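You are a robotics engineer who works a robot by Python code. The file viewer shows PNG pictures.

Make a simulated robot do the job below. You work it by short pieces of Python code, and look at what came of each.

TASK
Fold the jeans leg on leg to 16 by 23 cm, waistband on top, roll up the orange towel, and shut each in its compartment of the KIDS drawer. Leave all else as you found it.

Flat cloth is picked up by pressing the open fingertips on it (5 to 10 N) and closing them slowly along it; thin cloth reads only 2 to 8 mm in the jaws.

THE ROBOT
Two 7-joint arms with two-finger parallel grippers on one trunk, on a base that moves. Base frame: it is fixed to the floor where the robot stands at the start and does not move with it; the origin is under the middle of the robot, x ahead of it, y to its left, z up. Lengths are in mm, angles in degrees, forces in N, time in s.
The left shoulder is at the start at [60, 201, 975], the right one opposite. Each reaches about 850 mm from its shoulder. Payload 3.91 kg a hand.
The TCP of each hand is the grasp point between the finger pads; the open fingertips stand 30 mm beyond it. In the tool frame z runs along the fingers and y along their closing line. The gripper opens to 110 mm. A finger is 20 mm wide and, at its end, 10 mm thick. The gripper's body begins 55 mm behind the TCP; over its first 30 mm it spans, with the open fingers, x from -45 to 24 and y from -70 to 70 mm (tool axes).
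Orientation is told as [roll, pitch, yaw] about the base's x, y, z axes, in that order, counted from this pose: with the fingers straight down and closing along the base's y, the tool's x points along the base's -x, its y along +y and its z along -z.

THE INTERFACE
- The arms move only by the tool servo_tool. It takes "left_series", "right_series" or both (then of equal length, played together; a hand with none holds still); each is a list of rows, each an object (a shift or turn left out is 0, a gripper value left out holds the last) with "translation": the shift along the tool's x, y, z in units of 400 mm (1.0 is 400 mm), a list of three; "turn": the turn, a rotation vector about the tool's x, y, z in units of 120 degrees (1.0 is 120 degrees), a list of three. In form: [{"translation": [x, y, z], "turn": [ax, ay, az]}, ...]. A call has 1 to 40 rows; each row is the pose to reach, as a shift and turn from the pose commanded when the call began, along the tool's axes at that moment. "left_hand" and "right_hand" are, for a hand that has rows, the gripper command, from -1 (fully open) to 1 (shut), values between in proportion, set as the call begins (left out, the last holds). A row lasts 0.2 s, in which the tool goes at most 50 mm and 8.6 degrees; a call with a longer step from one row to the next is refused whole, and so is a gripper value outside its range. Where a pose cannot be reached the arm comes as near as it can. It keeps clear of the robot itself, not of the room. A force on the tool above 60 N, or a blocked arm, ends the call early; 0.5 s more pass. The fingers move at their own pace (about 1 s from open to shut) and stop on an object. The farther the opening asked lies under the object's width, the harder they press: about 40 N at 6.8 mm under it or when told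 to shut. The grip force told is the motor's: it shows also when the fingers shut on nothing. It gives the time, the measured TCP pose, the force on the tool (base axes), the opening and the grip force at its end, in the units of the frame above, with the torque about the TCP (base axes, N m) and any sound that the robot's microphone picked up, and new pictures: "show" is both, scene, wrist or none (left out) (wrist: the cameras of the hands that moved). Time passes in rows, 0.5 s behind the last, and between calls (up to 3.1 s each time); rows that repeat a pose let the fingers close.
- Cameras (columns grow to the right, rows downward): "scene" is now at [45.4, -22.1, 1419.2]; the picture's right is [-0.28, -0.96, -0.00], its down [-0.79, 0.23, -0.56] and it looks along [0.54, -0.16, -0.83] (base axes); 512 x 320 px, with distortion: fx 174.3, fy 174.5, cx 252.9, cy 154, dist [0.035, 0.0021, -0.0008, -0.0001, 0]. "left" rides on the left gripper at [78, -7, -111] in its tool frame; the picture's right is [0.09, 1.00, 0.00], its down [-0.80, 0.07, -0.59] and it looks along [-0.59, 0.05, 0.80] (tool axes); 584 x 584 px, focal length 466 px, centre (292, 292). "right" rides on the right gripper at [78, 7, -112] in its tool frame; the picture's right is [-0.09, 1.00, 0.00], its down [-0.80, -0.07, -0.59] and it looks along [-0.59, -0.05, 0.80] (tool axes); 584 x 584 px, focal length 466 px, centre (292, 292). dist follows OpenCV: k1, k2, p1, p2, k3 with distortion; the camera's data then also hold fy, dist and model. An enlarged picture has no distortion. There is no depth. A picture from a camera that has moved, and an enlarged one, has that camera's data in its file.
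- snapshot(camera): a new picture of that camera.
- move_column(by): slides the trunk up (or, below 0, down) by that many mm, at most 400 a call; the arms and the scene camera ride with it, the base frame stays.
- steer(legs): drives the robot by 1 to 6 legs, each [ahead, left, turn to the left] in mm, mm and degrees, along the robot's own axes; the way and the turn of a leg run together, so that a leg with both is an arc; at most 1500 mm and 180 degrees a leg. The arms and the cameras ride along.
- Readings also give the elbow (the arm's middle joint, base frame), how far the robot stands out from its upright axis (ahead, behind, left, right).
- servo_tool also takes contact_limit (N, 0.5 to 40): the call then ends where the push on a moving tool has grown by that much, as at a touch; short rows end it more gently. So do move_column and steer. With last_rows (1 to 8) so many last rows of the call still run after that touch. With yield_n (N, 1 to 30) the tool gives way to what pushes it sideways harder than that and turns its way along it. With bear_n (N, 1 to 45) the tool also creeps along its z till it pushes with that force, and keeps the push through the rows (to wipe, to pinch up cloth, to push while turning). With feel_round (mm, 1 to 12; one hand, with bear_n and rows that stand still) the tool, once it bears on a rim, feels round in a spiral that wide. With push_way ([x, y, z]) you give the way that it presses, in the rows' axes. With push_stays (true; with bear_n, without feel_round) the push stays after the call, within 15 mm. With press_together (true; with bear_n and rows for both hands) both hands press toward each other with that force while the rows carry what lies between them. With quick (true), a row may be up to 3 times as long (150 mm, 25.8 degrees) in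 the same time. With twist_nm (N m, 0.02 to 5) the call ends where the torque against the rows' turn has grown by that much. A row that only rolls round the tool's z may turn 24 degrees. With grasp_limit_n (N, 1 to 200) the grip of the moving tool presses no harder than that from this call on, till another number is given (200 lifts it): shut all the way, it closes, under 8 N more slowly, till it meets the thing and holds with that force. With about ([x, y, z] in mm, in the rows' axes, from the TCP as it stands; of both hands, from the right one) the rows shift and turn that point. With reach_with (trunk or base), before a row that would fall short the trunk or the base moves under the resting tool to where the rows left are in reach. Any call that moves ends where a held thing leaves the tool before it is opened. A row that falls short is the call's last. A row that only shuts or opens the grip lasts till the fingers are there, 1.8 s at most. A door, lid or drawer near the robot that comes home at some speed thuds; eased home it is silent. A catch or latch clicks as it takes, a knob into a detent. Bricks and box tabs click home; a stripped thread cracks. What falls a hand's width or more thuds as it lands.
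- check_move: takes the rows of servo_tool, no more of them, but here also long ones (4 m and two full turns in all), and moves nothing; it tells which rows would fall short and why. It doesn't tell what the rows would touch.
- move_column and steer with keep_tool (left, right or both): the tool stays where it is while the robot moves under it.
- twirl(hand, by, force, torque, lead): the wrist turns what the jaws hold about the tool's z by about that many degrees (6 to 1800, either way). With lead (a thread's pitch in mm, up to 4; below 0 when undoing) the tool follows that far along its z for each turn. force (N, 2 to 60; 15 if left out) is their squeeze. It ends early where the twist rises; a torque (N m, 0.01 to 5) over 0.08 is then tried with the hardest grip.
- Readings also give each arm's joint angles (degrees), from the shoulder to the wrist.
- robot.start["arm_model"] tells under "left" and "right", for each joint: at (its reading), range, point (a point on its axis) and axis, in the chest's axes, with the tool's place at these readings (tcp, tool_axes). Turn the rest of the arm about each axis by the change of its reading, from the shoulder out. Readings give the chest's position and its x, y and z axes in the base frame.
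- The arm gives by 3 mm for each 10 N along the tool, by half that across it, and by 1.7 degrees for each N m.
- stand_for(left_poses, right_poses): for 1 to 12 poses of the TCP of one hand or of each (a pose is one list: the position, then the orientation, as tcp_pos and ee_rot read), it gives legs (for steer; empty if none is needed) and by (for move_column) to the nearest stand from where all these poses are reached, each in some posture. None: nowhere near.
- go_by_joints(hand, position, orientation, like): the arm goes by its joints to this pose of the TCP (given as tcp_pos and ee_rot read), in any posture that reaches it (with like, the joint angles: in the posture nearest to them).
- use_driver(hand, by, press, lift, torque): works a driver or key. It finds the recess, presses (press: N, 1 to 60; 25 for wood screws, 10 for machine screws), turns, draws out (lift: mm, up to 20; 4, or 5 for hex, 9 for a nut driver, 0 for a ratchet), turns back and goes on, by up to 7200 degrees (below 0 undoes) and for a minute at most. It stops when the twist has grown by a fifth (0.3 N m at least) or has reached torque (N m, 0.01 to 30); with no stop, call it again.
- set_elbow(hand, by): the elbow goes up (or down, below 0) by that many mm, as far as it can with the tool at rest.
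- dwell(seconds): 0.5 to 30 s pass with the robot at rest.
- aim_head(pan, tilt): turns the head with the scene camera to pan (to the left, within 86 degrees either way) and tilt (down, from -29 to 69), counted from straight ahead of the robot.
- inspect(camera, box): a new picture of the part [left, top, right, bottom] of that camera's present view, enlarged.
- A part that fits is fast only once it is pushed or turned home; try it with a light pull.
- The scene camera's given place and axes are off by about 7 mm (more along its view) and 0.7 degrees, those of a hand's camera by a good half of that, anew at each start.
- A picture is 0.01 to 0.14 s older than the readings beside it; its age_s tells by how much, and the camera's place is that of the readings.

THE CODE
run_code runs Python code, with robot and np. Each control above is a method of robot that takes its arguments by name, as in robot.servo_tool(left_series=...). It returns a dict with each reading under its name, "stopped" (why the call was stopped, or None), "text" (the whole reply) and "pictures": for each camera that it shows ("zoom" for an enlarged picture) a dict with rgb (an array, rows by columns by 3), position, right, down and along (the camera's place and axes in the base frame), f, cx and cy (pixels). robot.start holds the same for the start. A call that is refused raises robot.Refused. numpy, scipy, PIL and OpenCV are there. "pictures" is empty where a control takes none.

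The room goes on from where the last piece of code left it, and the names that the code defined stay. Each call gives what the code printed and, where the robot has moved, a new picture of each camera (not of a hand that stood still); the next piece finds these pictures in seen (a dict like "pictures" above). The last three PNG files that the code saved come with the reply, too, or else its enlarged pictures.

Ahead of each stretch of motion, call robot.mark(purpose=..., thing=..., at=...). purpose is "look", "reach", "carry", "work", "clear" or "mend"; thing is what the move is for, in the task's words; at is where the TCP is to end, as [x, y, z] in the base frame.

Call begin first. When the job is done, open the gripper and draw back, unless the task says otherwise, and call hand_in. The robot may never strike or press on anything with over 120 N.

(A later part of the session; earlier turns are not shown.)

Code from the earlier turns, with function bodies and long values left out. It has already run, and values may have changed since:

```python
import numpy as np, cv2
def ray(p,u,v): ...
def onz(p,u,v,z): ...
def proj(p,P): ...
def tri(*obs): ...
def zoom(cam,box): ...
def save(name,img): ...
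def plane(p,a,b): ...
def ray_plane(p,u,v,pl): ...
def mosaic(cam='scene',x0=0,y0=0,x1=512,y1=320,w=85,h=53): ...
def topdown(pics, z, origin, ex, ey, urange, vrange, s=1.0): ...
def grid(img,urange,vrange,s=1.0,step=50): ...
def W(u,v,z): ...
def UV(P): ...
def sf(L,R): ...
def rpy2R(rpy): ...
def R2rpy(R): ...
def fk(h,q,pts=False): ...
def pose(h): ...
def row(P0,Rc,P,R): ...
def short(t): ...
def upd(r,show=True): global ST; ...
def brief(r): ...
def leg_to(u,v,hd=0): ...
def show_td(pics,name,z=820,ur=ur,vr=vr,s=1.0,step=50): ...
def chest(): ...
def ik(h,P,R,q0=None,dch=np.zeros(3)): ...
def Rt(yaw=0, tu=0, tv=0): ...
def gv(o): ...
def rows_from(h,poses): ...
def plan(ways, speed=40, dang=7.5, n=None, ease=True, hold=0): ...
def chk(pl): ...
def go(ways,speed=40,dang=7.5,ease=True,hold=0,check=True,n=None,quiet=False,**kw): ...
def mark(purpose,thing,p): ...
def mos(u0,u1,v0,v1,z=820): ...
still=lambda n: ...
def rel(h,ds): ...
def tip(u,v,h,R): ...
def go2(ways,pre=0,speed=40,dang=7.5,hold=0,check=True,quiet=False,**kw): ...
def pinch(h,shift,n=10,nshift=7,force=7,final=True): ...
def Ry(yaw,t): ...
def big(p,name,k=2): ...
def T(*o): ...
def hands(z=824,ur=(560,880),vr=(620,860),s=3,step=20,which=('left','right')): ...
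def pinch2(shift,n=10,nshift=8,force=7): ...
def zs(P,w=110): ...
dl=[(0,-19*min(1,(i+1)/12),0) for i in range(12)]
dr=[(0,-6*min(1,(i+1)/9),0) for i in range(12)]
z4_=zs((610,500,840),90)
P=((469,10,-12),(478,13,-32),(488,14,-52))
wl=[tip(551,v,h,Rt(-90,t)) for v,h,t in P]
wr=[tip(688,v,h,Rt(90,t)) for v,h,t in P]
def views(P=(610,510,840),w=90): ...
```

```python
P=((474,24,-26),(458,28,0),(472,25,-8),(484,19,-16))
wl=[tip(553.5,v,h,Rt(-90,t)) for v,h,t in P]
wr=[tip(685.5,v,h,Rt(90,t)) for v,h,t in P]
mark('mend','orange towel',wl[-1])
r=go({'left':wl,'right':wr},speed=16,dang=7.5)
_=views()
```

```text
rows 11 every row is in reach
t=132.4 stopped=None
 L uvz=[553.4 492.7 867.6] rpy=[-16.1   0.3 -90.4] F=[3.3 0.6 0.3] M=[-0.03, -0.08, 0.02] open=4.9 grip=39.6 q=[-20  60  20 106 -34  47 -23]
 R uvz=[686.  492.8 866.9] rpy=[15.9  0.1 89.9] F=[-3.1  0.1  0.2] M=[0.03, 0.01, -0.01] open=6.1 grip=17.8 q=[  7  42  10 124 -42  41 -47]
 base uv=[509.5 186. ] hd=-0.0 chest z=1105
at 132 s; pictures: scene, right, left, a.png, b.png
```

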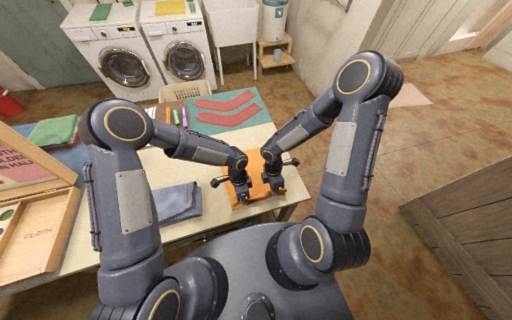

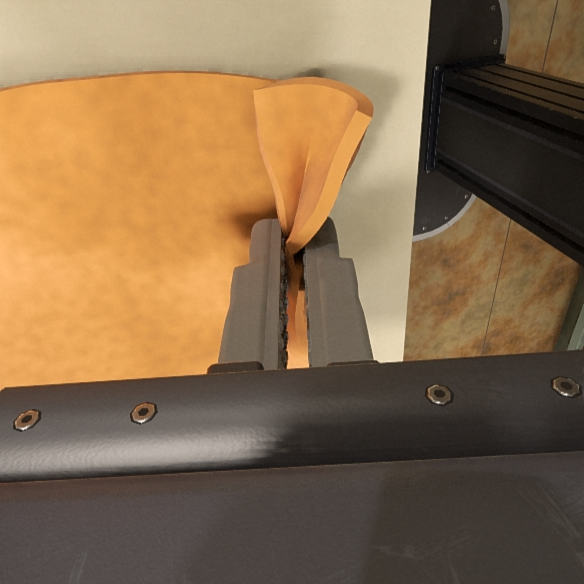

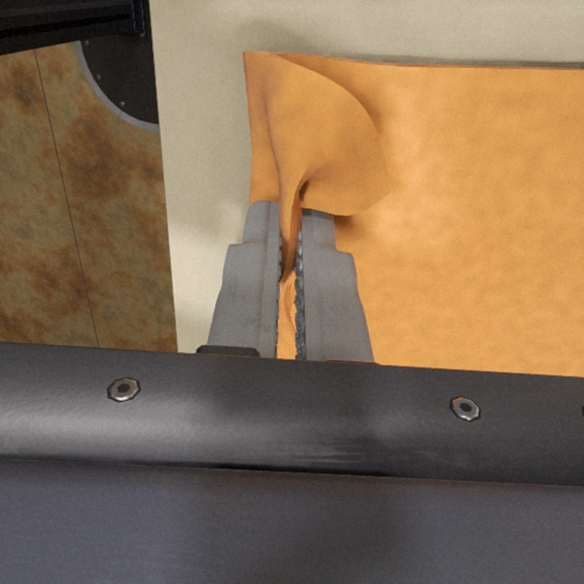

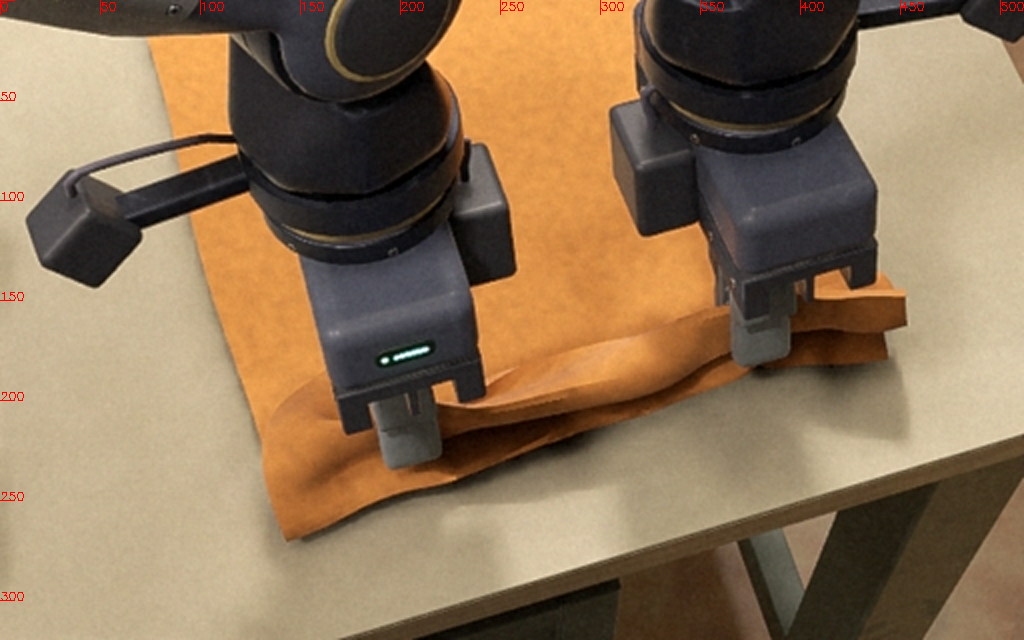

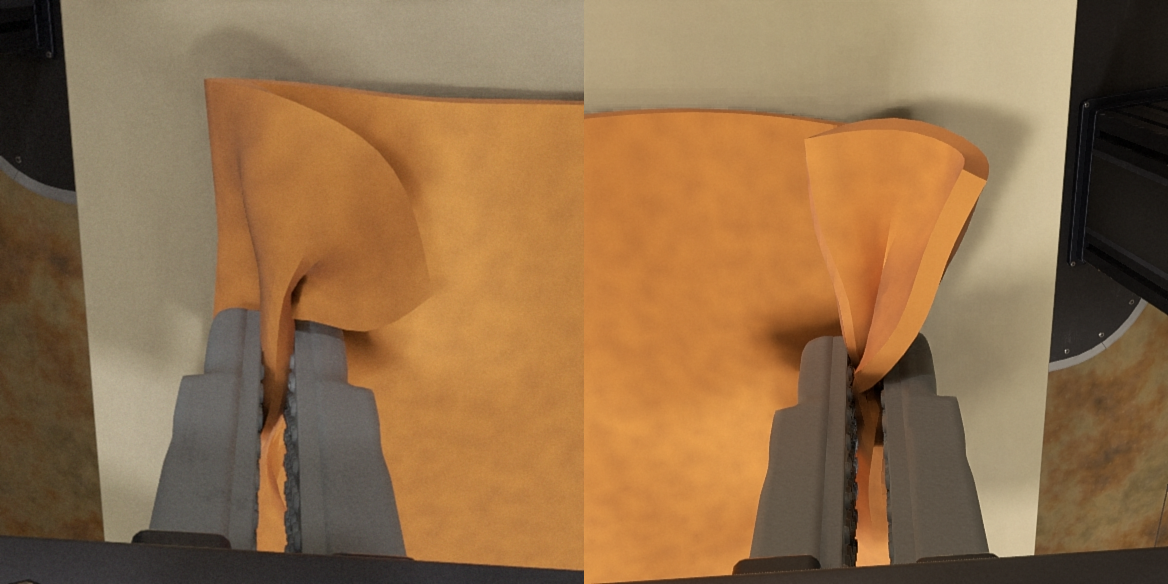

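```python
P=((496,19,-8),(520,18,0),(538,18,0),(540,45,0))
wl=[tip(553,v,h,Rt(-90,t)) for v,h,t in P]
wr=[tip(686,v,h,Rt(90,t)) for v,h,t in P]
mark('mend','orange towel',wl[-1])
r=go2({'left':wl,'right':wr},pre=1,speed=13,dang=6,left_hand=gv(36),right_hand=gv(36))
a=zs((610,510,840),90);big(a,'a.png')
H=hands(z=830,ur=(460,780),vr=(420,600),s=3)
```

```text
rows 9 every row is in reach
t=135.7 stopped=None
 L uvz=[552.1 539.8 894.4] rpy=[ -0.3   0.1 -89.9] F=[-0.1  0.3  0.1] M=[-0.02, 0.06, 0.0] open=36.0 grip=0.1 q=[-28  53  12 108 -42  40 -16]
 R uvz=[686.6 540.3 895. ] rpy=[ 0.4 -0.1 90.3] F=[-0.  -0.1  0. ] M=[0.0, -0.01, 0.01] open=36.0 grip=0.1 q=[  2  34   7 126 -50  32 -40]
 base uv=[509.6 186.1] hd=-0.0 chest z=1105
at 136 s; pictures: scene, right, left, a.png, td2.png, td3.png
```

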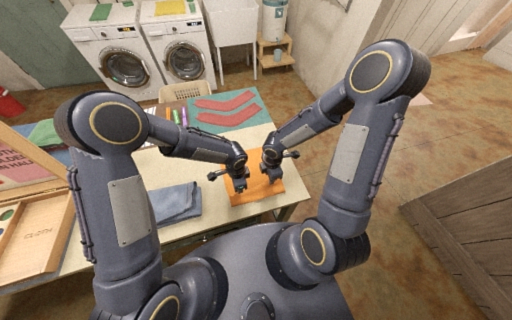

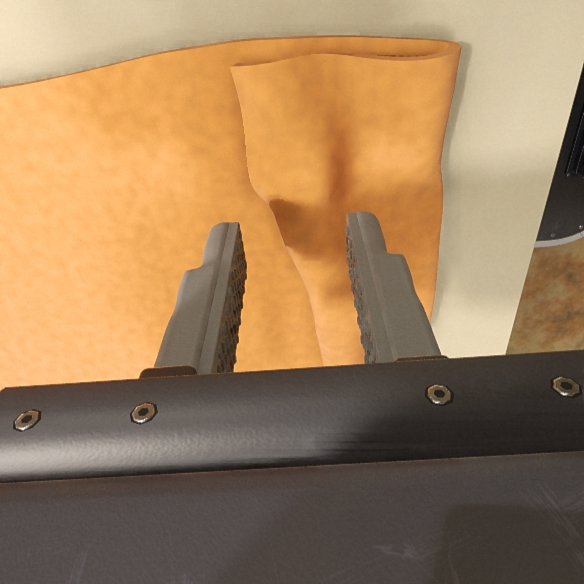

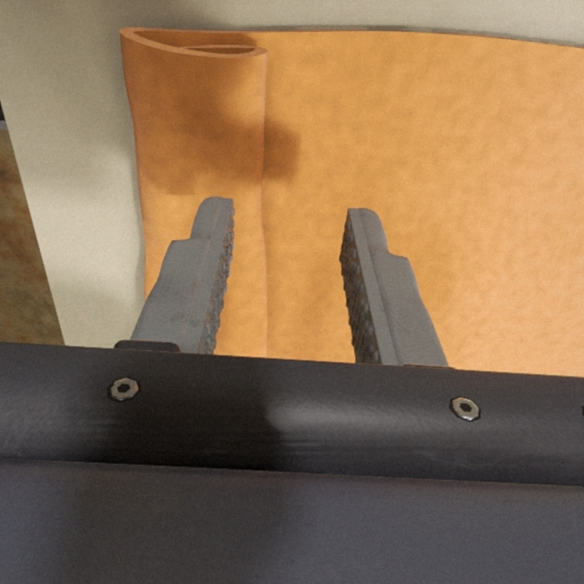

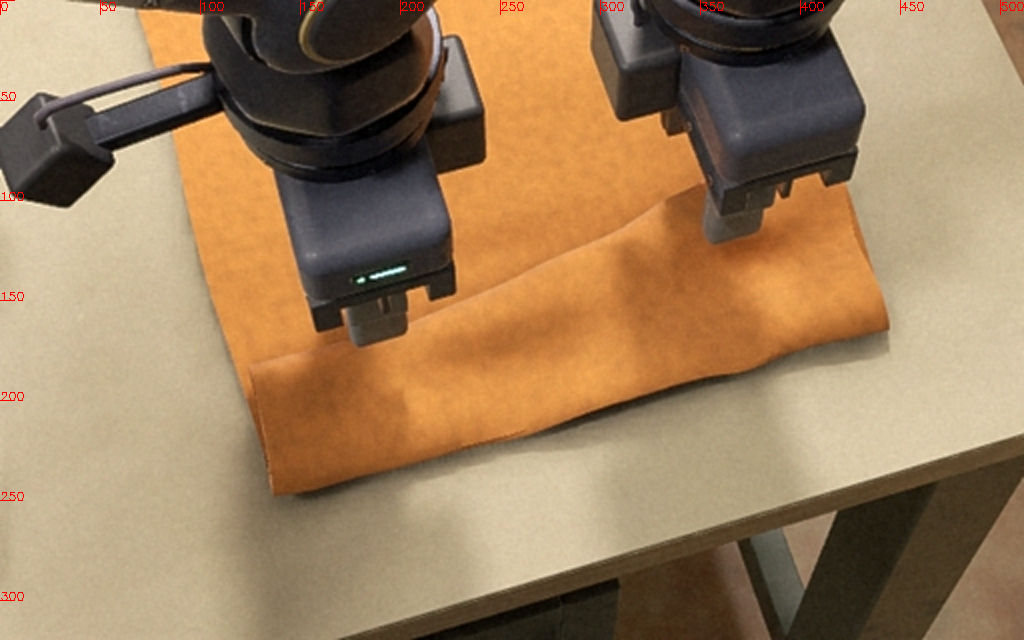

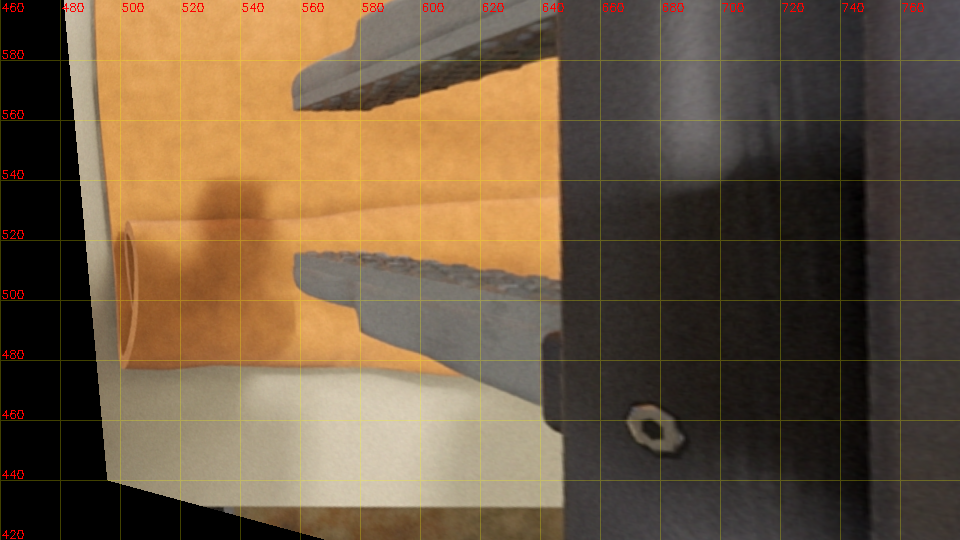

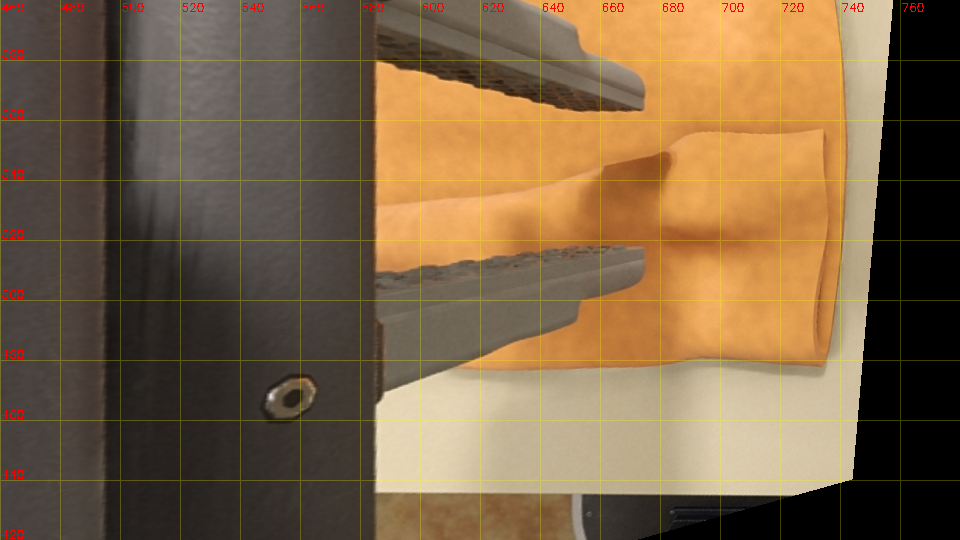

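```python
wr=[tip(706,518,34,Rt(90,0)),tip(708,518,5.5,Rt(90,0))]
mark('work','orange towel',wr[-1])
r=go({'right':wr},speed=12,right_hand=gv(89),grasp_limit_n=200)
dr=[(0,-31*min(1,(i+1)/21),0) for i in range(21)]
r=upd(robot.servo_tool(right_series=rel('right',dr),right_hand=gv(25),grasp_limit_n=7))
a=zs((640,510,840),80);big(a,'a.png')
b=zoom('right',[130,0,470,380]);save('b.png',b['rgb'])
```

```text
rows 7 every row is in reach
t=137.5 stopped=None
 L uvz=[552.1 539.9 894.4] rpy=[ -0.2   0.1 -89.9] F=[-0.3  0.5  0. ] M=[-0.05, 0.06, 0.01] open=36.0 grip=0.0 q=[-28  53  12 108 -42  40 -16]
 R uvz=[708.5 518.1 855.1] rpy=[-0.2  0.3 89.8] F=[0.1 0.1 0.1] M=[0.0, 0.02, 0.0] open=88.7 grip=0.1 q=[ -1  39  -3 130 -63  20 -31]
 base uv=[509.6 186.1] hd=-0.1 chest z=1105
t=142.3 stopped=None
 L uvz=[552.1 539.9 894.4] rpy=[ -0.2   0.1 -89.9] F=[-0.1  0.4 -0.2] M=[-0.03, 0.06, 0.01] open=36.0 grip=0.1 q=[-28  53  12 108 -42  40 -16]
 R uvz=[708.3 486.4 855.9] rpy=[-0.1  0.1 89.7] F=[-0.  -0.1  0.1] M=[0.0, 0.01, 0.0] open=23.5 grip=0.6 q=[ -6  38 -10 136 -70  15 -22]
 base uv=[509.6 186.1] hd=-0.0 chest z=1105
at 142 s; pictures: scene, right, a.png, b.png
```

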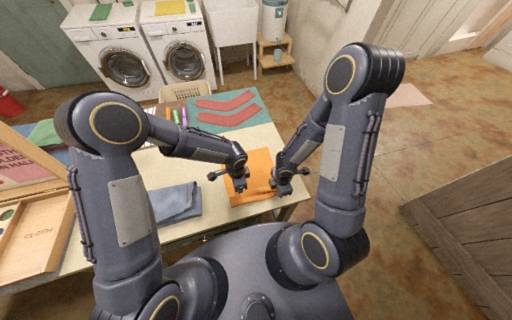

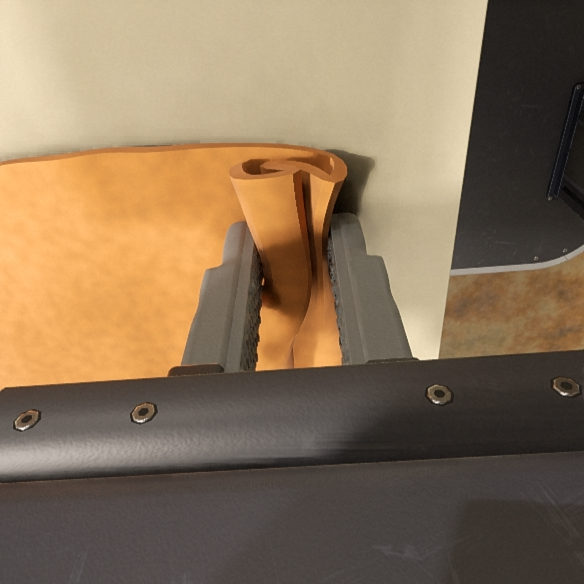

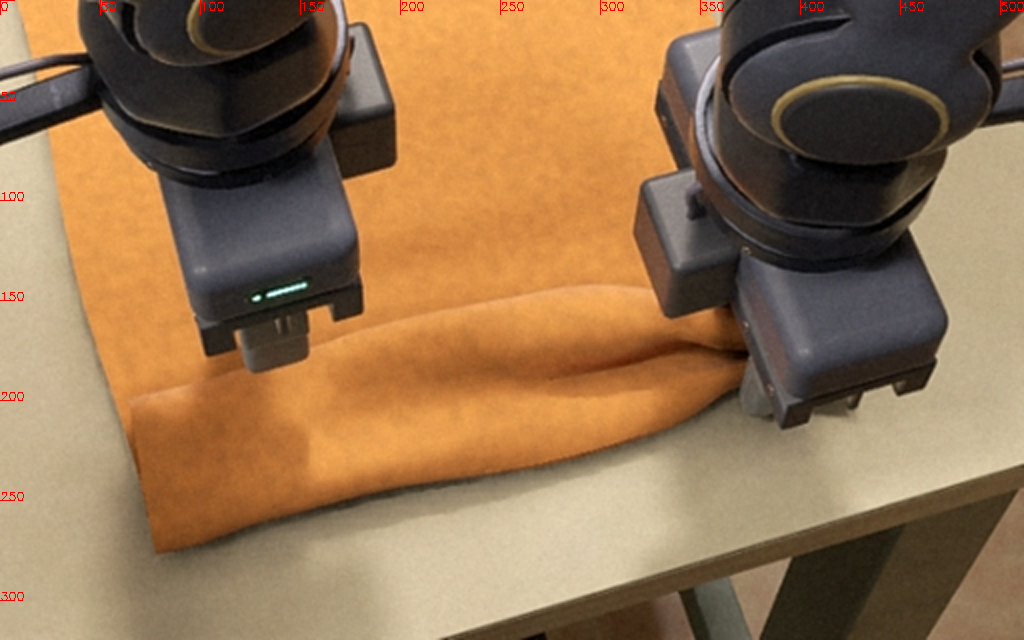

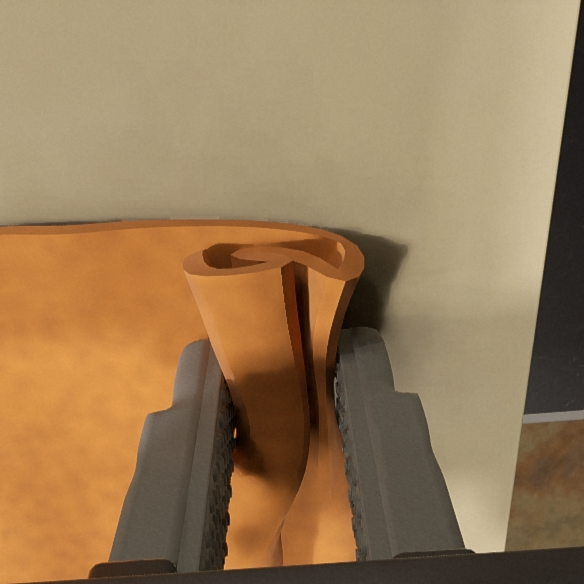

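```python
P=((494,19,0),(520,19,0),(544,18,0),(546,45,0))
wr=[tip(706,v,h,Rt(90,t)) for v,h,t in P]
mark('work','orange towel',wr[-2])
r=go2({'right':wr},pre=1,speed=13,dang=6,right_hand=gv(44),grasp_limit_n=200)
a=zs((610,510,840),90);big(a,'a.png')
H=hands(z=830,ur=(460,780),vr=(420,600),s=3,which=('right',))
b=zoom('right',[200,20,500,260]);save('b.png',b['rgb'])
```

```text
rows 10 every row is in reach
t=145.2 stopped=None
 L uvz=[552.1 539.8 894.4] rpy=[ -0.3   0.1 -89.9] F=[0.  0.3 0.1] M=[-0.02, 0.05, 0.01] open=36.0 grip=0.0 q=[-28  53  12 108 -42  40 -16]
 R uvz=[706.  545.8 894.7] rpy=[-0.1  0.1 89.8] F=[ 0.3 -0.2 -0.1] M=[0.02, -0.02, 0.0] open=43.5 grip=0.0 q=[  5  33   6 126 -50  32 -44]
 base uv=[509.6 186.1] hd=-0.0 chest z=1105
at 145 s; pictures: scene, right, a.png, td3.png, b.png
```

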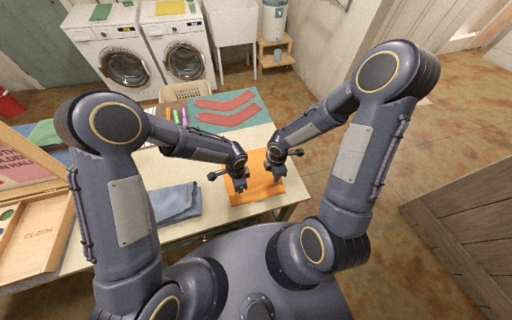

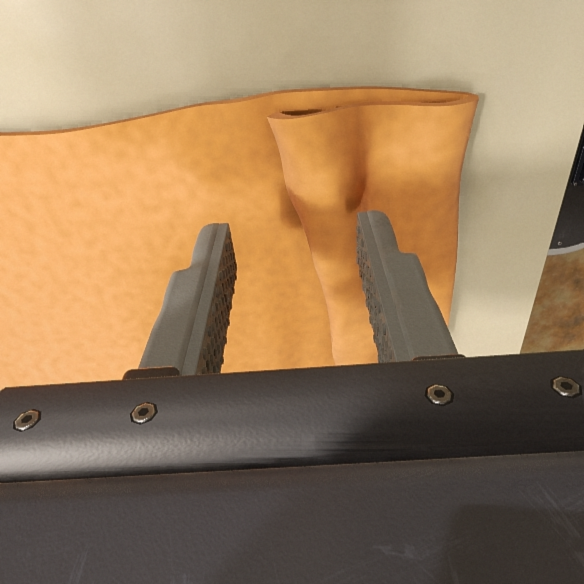

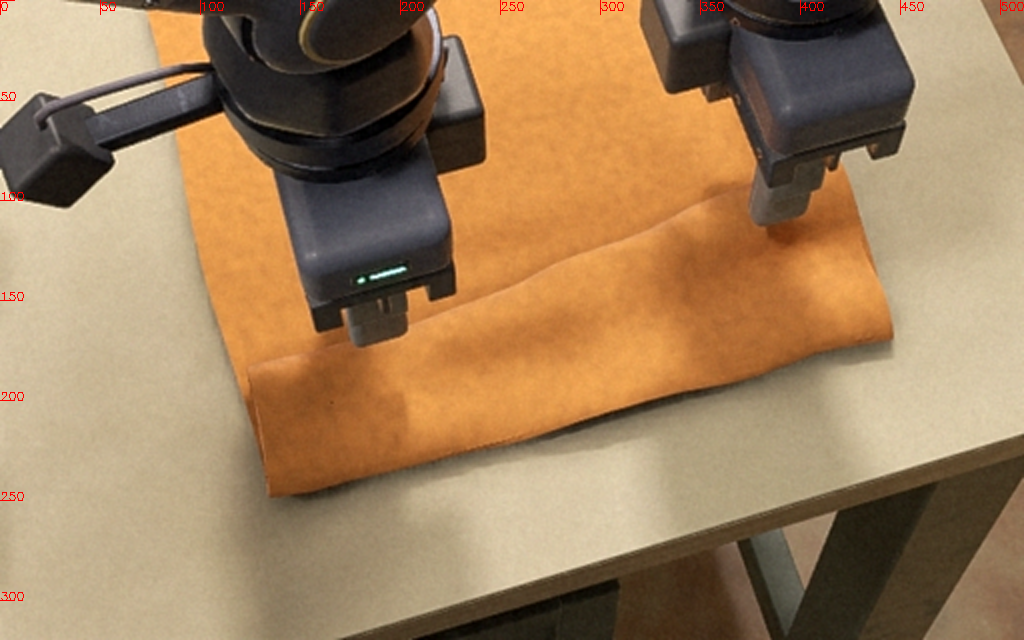

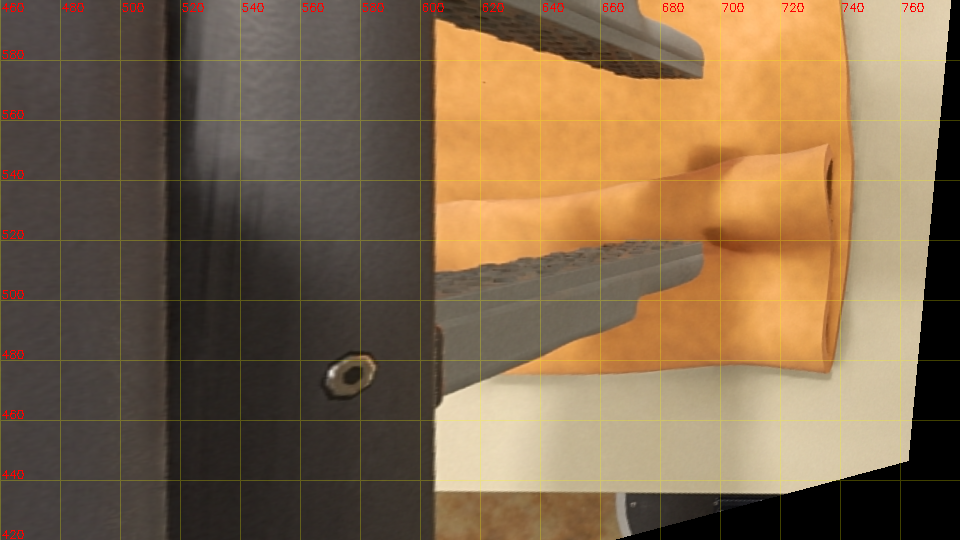

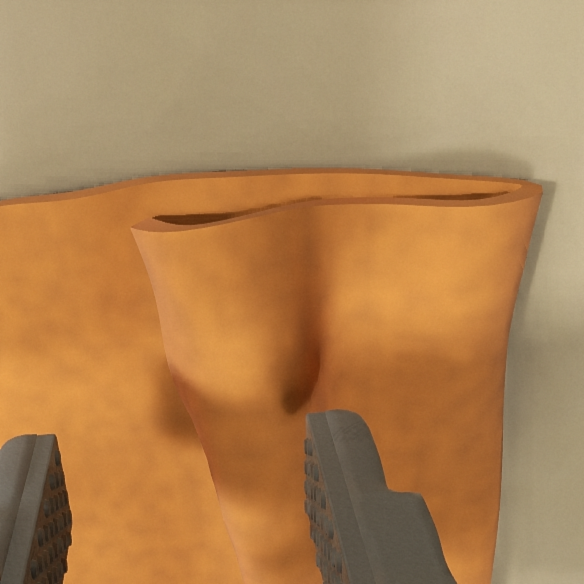

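```python
M=mos(400,850,420,900);show_td(M,'td1.png',z=826,ur=(380,860),vr=(400,900),s=1.8,step=25);
b=zoom('right',[255,75,375,195]);save('b.png',b['rgb'])
b=zoom('left',[110,0,290,180]);save('a.png',b['rgb'])
```

```text
at 145 s; pictures: td1.png, b.png, a.png
```

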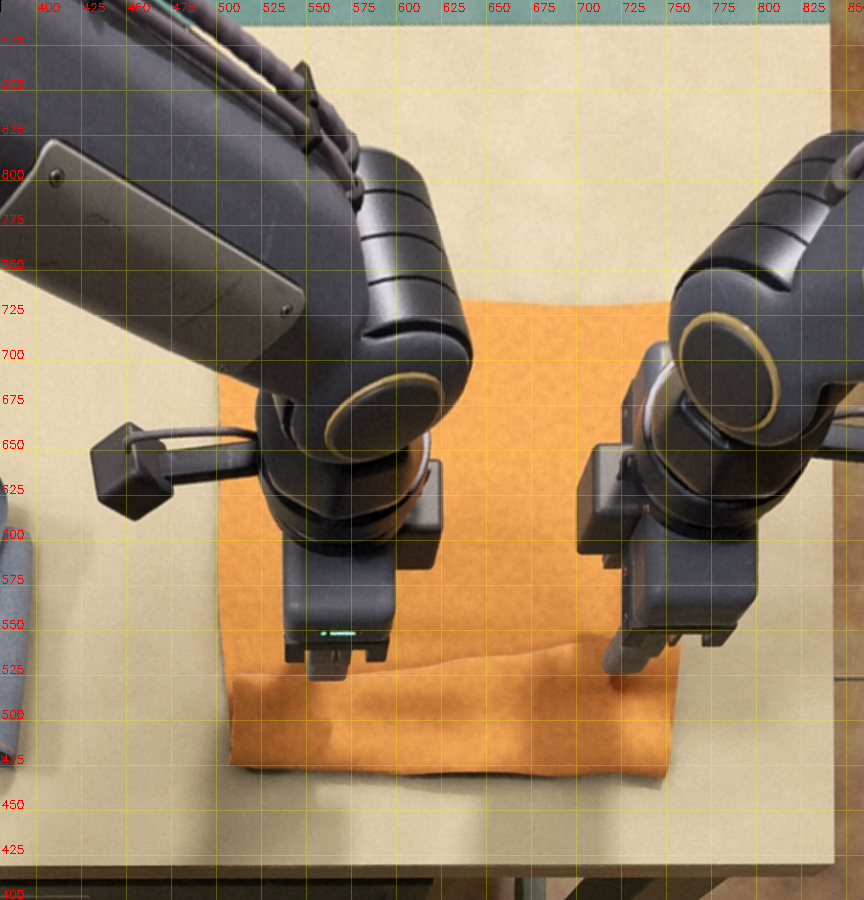

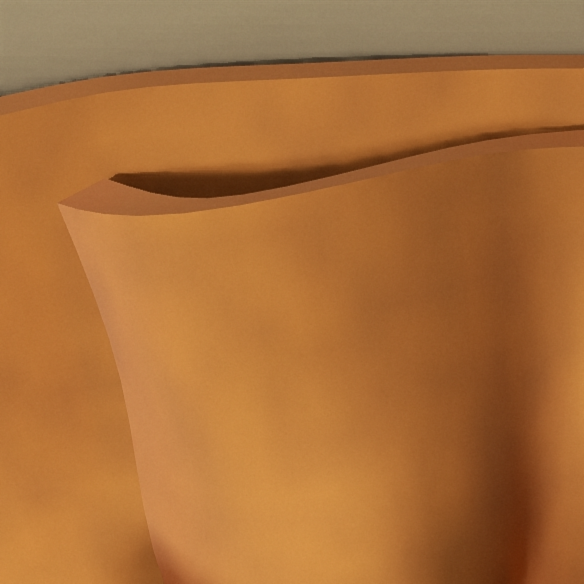

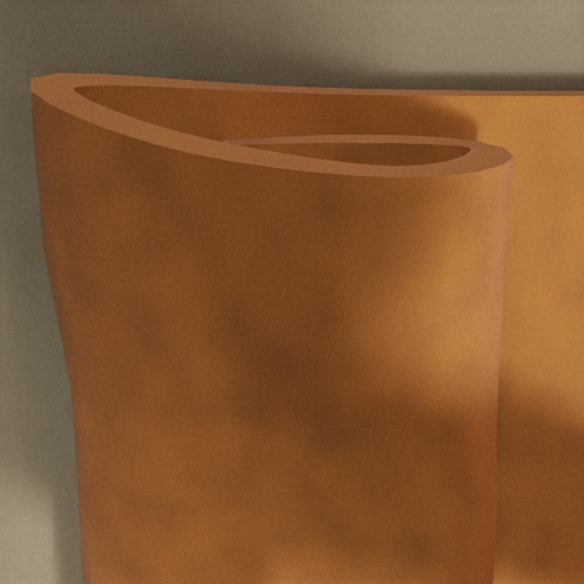

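```python
wr=[tip(709,533,30,Rt(90,-3)),tip(710,532,7.4,Rt(90,-4))]
mark('mend','orange towel',wr[-1])
r=go({'right':wr},speed=12,right_hand=gv(54))
dr=[(0,-21*min(1,(i+1)/14),0) for i in range(14)]
r=upd(robot.servo_tool(right_series=rel('right',dr),right_hand=gv(11),grasp_limit_n=7))
a=zs((640,510,840),80);big(a,'a.png')
b=zoom('right',[160,40,440,380]);save('b.png',b['rgb'])
```

```text
rows 5 every row is in reach
t=146.6 stopped=None
 L uvz=[552.1 539.8 894.5] rpy=[ -0.2   0.1 -89.9] F=[-0.1  0.6 -0.1] M=[-0.05, 0.08, 0.01] open=36.0 grip=0.0 q=[-28  53  12 108 -42  40 -16]
 R uvz=[709.4 534.3 857.1] rpy=[ 3.8  0.  90.1] F=[ 0.3 -0.1  0.9] M=[-0.05, 0.01, 0.02] open=53.4 grip=0.0 q=[  5  40   4 125 -52  29 -43]
 base uv=[509.6 186.1] hd=-0.1 chest z=1105
t=150.0 stopped=None
 L uvz=[552.1 539.8 894.4] rpy=[ -0.2   0.1 -89.9] F=[-0.2  0.4  0.1] M=[-0.04, 0.05, 0.01] open=36.0 grip=0.1 q=[-28  53  12 108 -42  40 -16]
 R uvz=[710.2 513.7 857.3] rpy=[ 4.1  0.  90.2] F=[ 0.3 -0.3  1.9] M=[0.02, 0.03, -0.01] open=19.1 grip=0.7 q=[  4  39   2 128 -54  26 -40]
 base uv=[509.6 186.1] hd=-0.0 chest z=1105
at 150 s; pictures: scene, right, a.png, b.png
```

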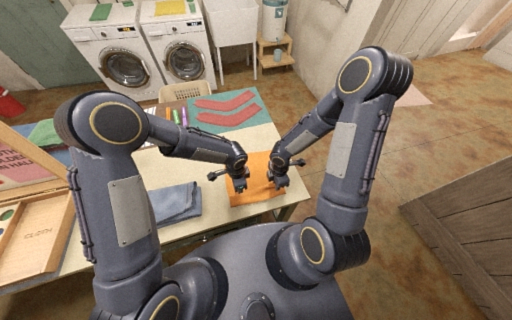

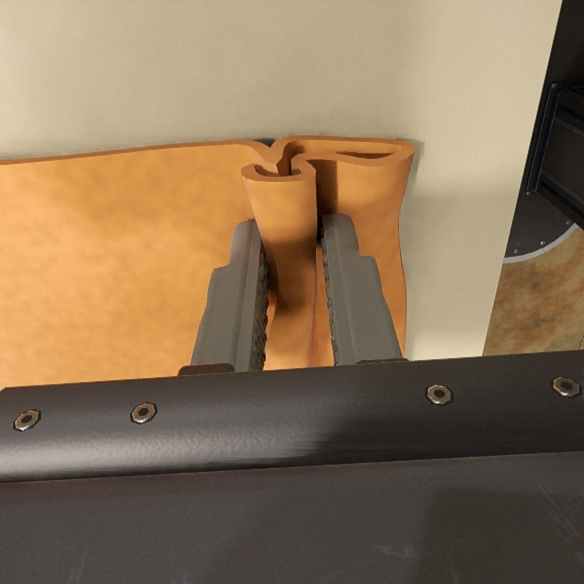

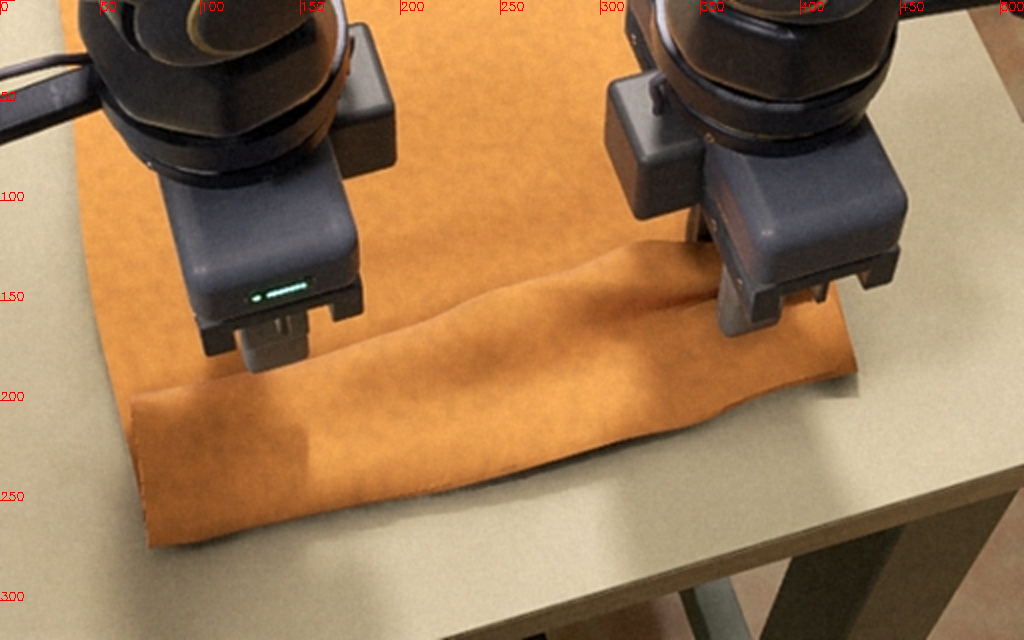

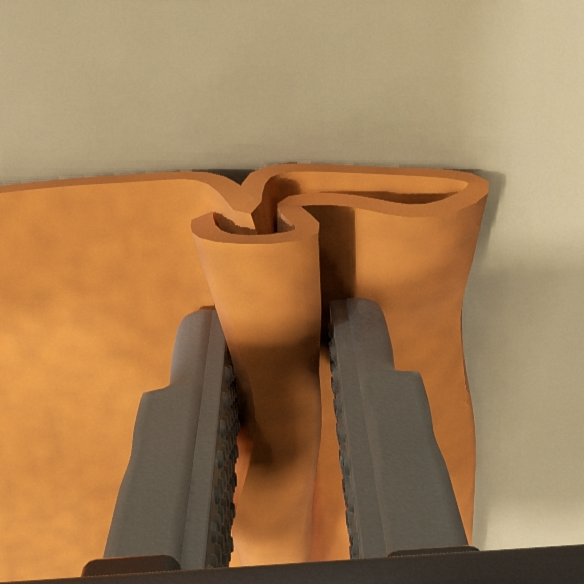

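```python
r=go({'right':[tip(710,512,19,Rt(90,-4))]},speed=8,right_hand=gv(19))
r=go2({'right':[tip(710,500,25,Rt(90,-8)),tip(710,484,24,Rt(90,-14))]},pre=3,speed=10,right_hand=1,grasp_limit_n=200)
a=zs((640,510,840),80);big(a,'a.png')
b=zoom('right',[160,40,440,380]);save('b.png',b['rgb'])
```

```text
rows 3 every row is in reach
t=151.3 stopped=None
 L uvz=[552.1 539.9 894.4] rpy=[ -0.2   0.1 -89.9] F=[-0.2  0.4  0.1] M=[-0.04, 0.05, 0.0] open=36.0 grip=0.0 q=[-28  53  12 108 -42  40 -16]
 R uvz=[709.5 513.4 868.8] rpy=[ 3.8  0.1 90.2] F=[-0.2  0.1  0. ] M=[-0.03, 0.0, 0.01] open=19.4 grip=0.3 q=[  4  36   3 129 -53  28 -42]
 base uv=[509.6 186.1] hd=-0.0 chest z=1105
rows 7 every row is in reach
t=153.8 stopped=None
 L uvz=[552.2 539.8 894.4] rpy=[ -0.2   0.1 -89.9] F=[-0.  -0.1  0. ] M=[0.01, 0.0, 0.01] open=36.0 grip=0.0 q=[-28  53  12 108 -42  40 -16]
 R uvz=[709.9 491.3 873.3] rpy=[13.9 -0.2 89.8] F=[-0.1  0.4  0.3] M=[-0.01, -0.01, 0.0] open=8.7 grip=27.9 q=[  9  38   9 126 -42  39 -51]
 base uv=[509.6 186.1] hd=-0.0 chest z=1105
at 154 s; pictures: scene, right, a.png, b.png
```

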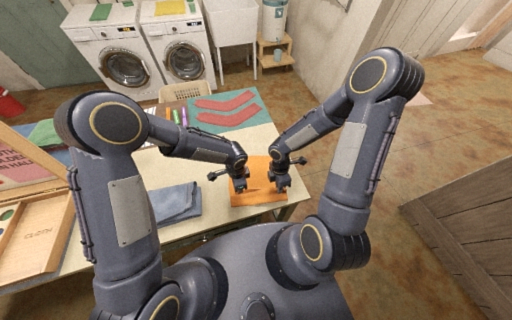

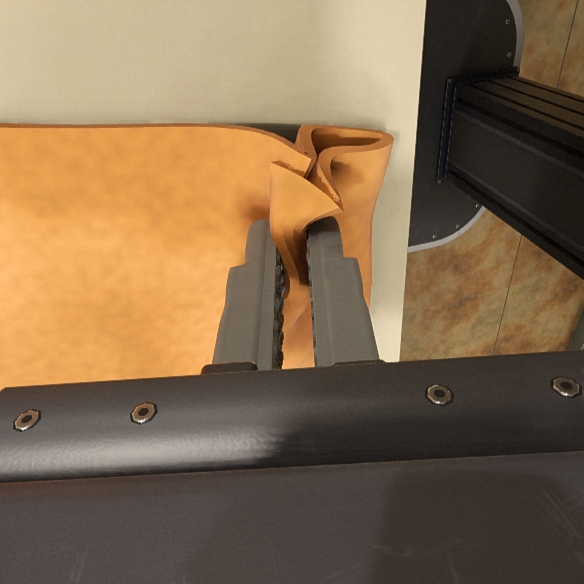

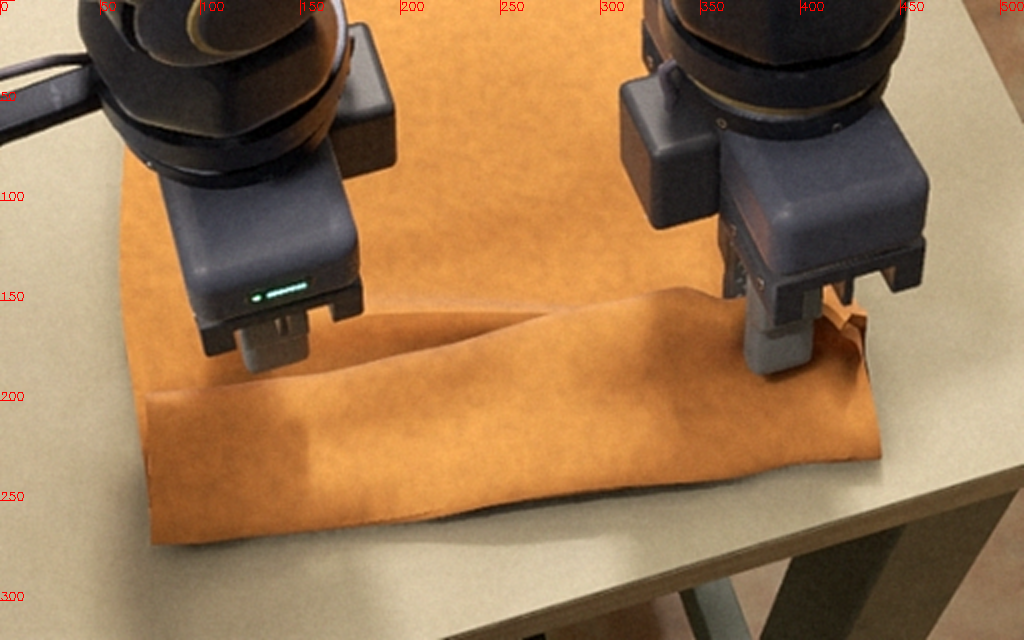

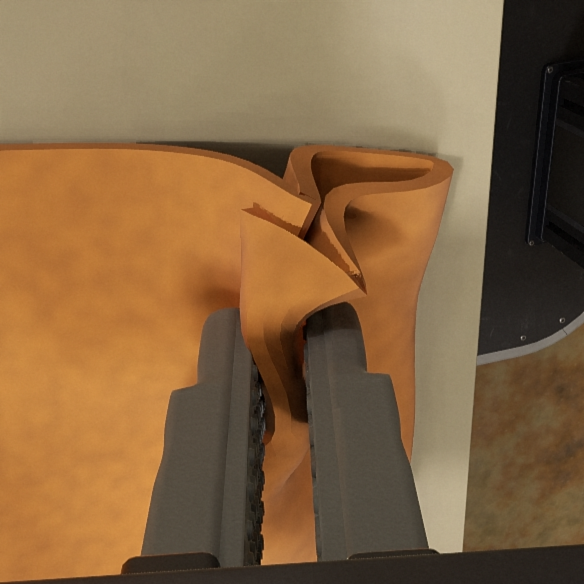

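```python
P=((496,22,-8),(518,20,0),(534,19,0),(536,50,0))
wr=[tip(708,v,h,Rt(90,t)) for v,h,t in P]
mark('mend','orange towel',wr[-2])
r=go2({'right':wr},pre=2,speed=13,dang=6,right_hand=gv(36))
a=zs((610,510,840),90);big(a,'a.png')
M=mos(400,850,420,900);show_td(M,'td1.png',z=826,ur=(380,860),vr=(400,900),s=1.8,step=25);
b=zoom('right',[200,20,520,300]);save('b.png',b['rgb'])
```

```text
rows 9 every row is in reach
t=156.6 stopped=None
 L uvz=[552.1 539.9 894.4] rpy=[ -0.3   0.1 -89.9] F=[0.1 0.3 0.1] M=[0.01, 0.05, 0.01] open=36.0 grip=0.1 q=[-28  53  12 108 -42  40 -16]
 R uvz=[708.  536.1 899.8] rpy=[ 0.2  0.3 89.8] F=[-0.1  0.   0.1] M=[-0.01, 0.01, 0.0] open=35.7 grip=0.1 q=[  4  31   6 127 -49  32 -44]
 base uv=[509.6 186.1] hd=-0.0 chest z=1105
at 157 s; pictures: scene, right, a.png, td1.png, b.png
```

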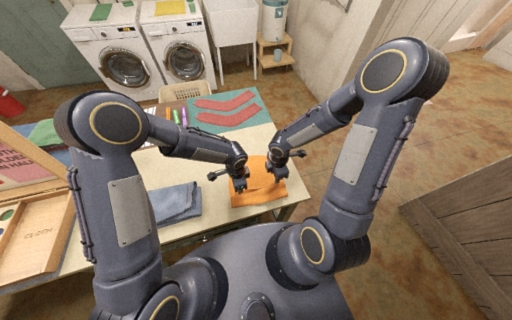

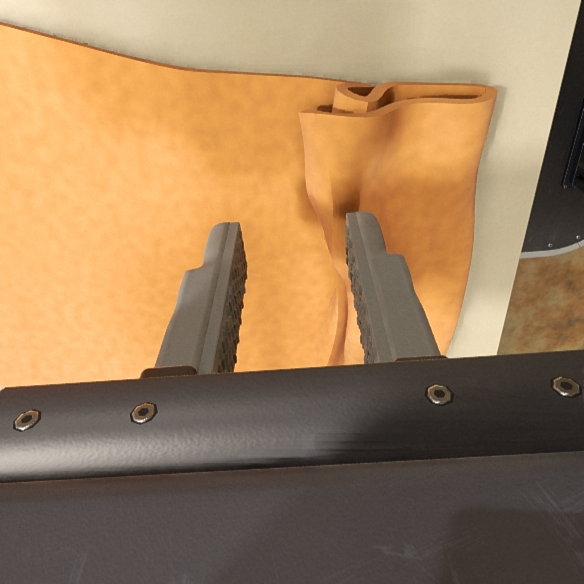

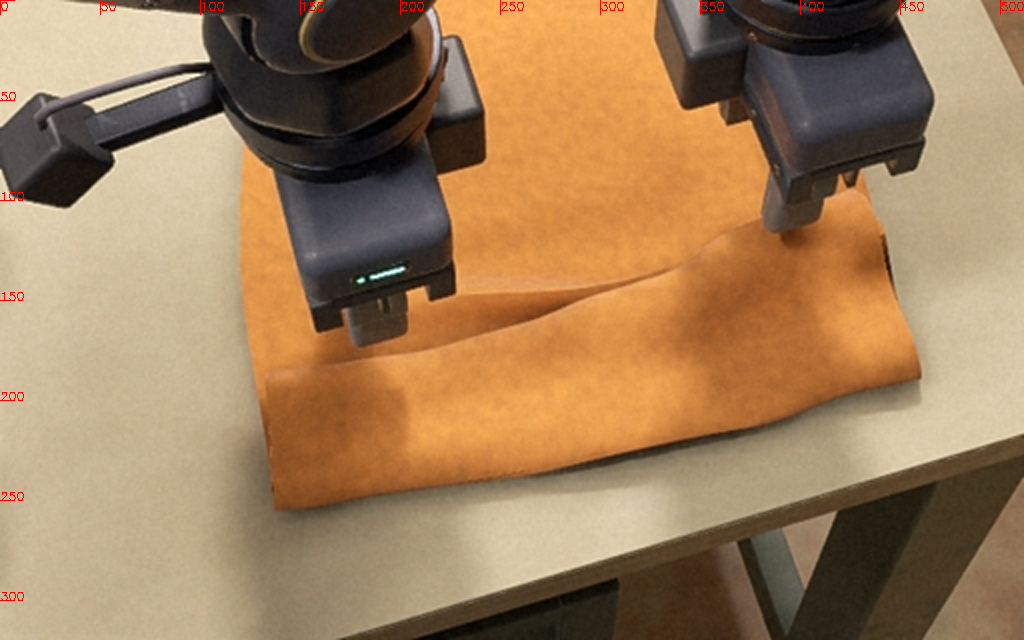

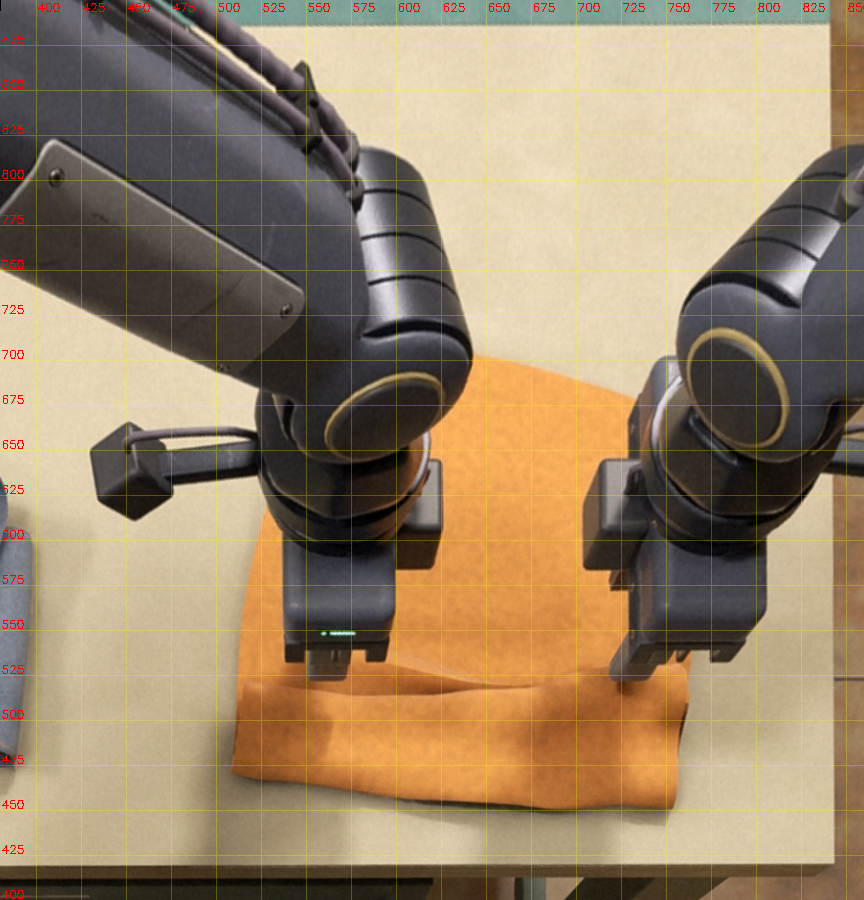

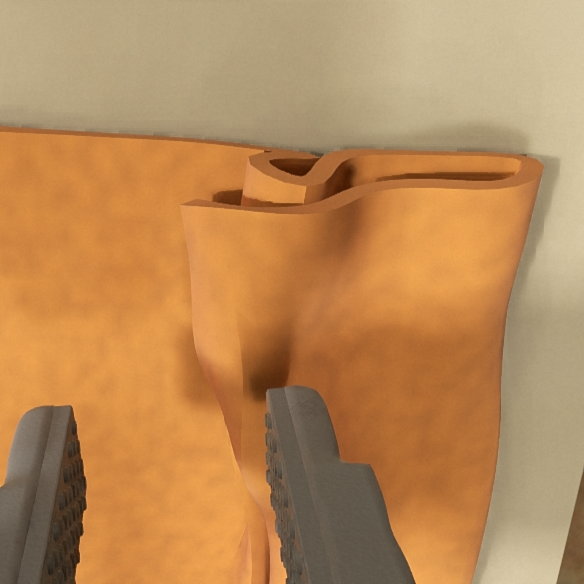

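```python
wl=[tip(598,690,70,Rt(-102,0))];wr=[tip(738,655,70,Rt(78,0))]
mark('mend','orange towel',wl[-1])
r=go({'left':wl,'right':wr},speed=35,left_hand=gv(66),right_hand=gv(66))
H=hands(z=824,ur=(500,860),vr=(580,800),s=2.6)
M=mos(400,850,420,900);show_td(M,'td1.png',z=826,ur=(380,860),vr=(400,900),s=1.8,step=25);
```

```text
rows 6 every row is in reach
t=158.2 stopped=None
 L uvz=[598.2 690.1 919.4] rpy=[   0.1    0.3 -101.9] F=[ 0.  -0.2 -0.2] M=[0.02, -0.01, 0.0] open=66.1 grip=0.1 q=[-22  66  18  71 -39  62 -46]
 R uvz=[738.  655.1 919.8] rpy=[ 0.  -0.2 78.2] F=[-0.1 -0.2  0.2] M=[-0.02, -0.02, -0.01] open=65.8 grip=0.0 q=[ 10  38   9 102 -37  46 -53]
 base uv=[509.6 186.1] hd=-0.0 chest z=1105
at 158 s; pictures: scene, right, left, td2.png, td3.png, td1.png
```

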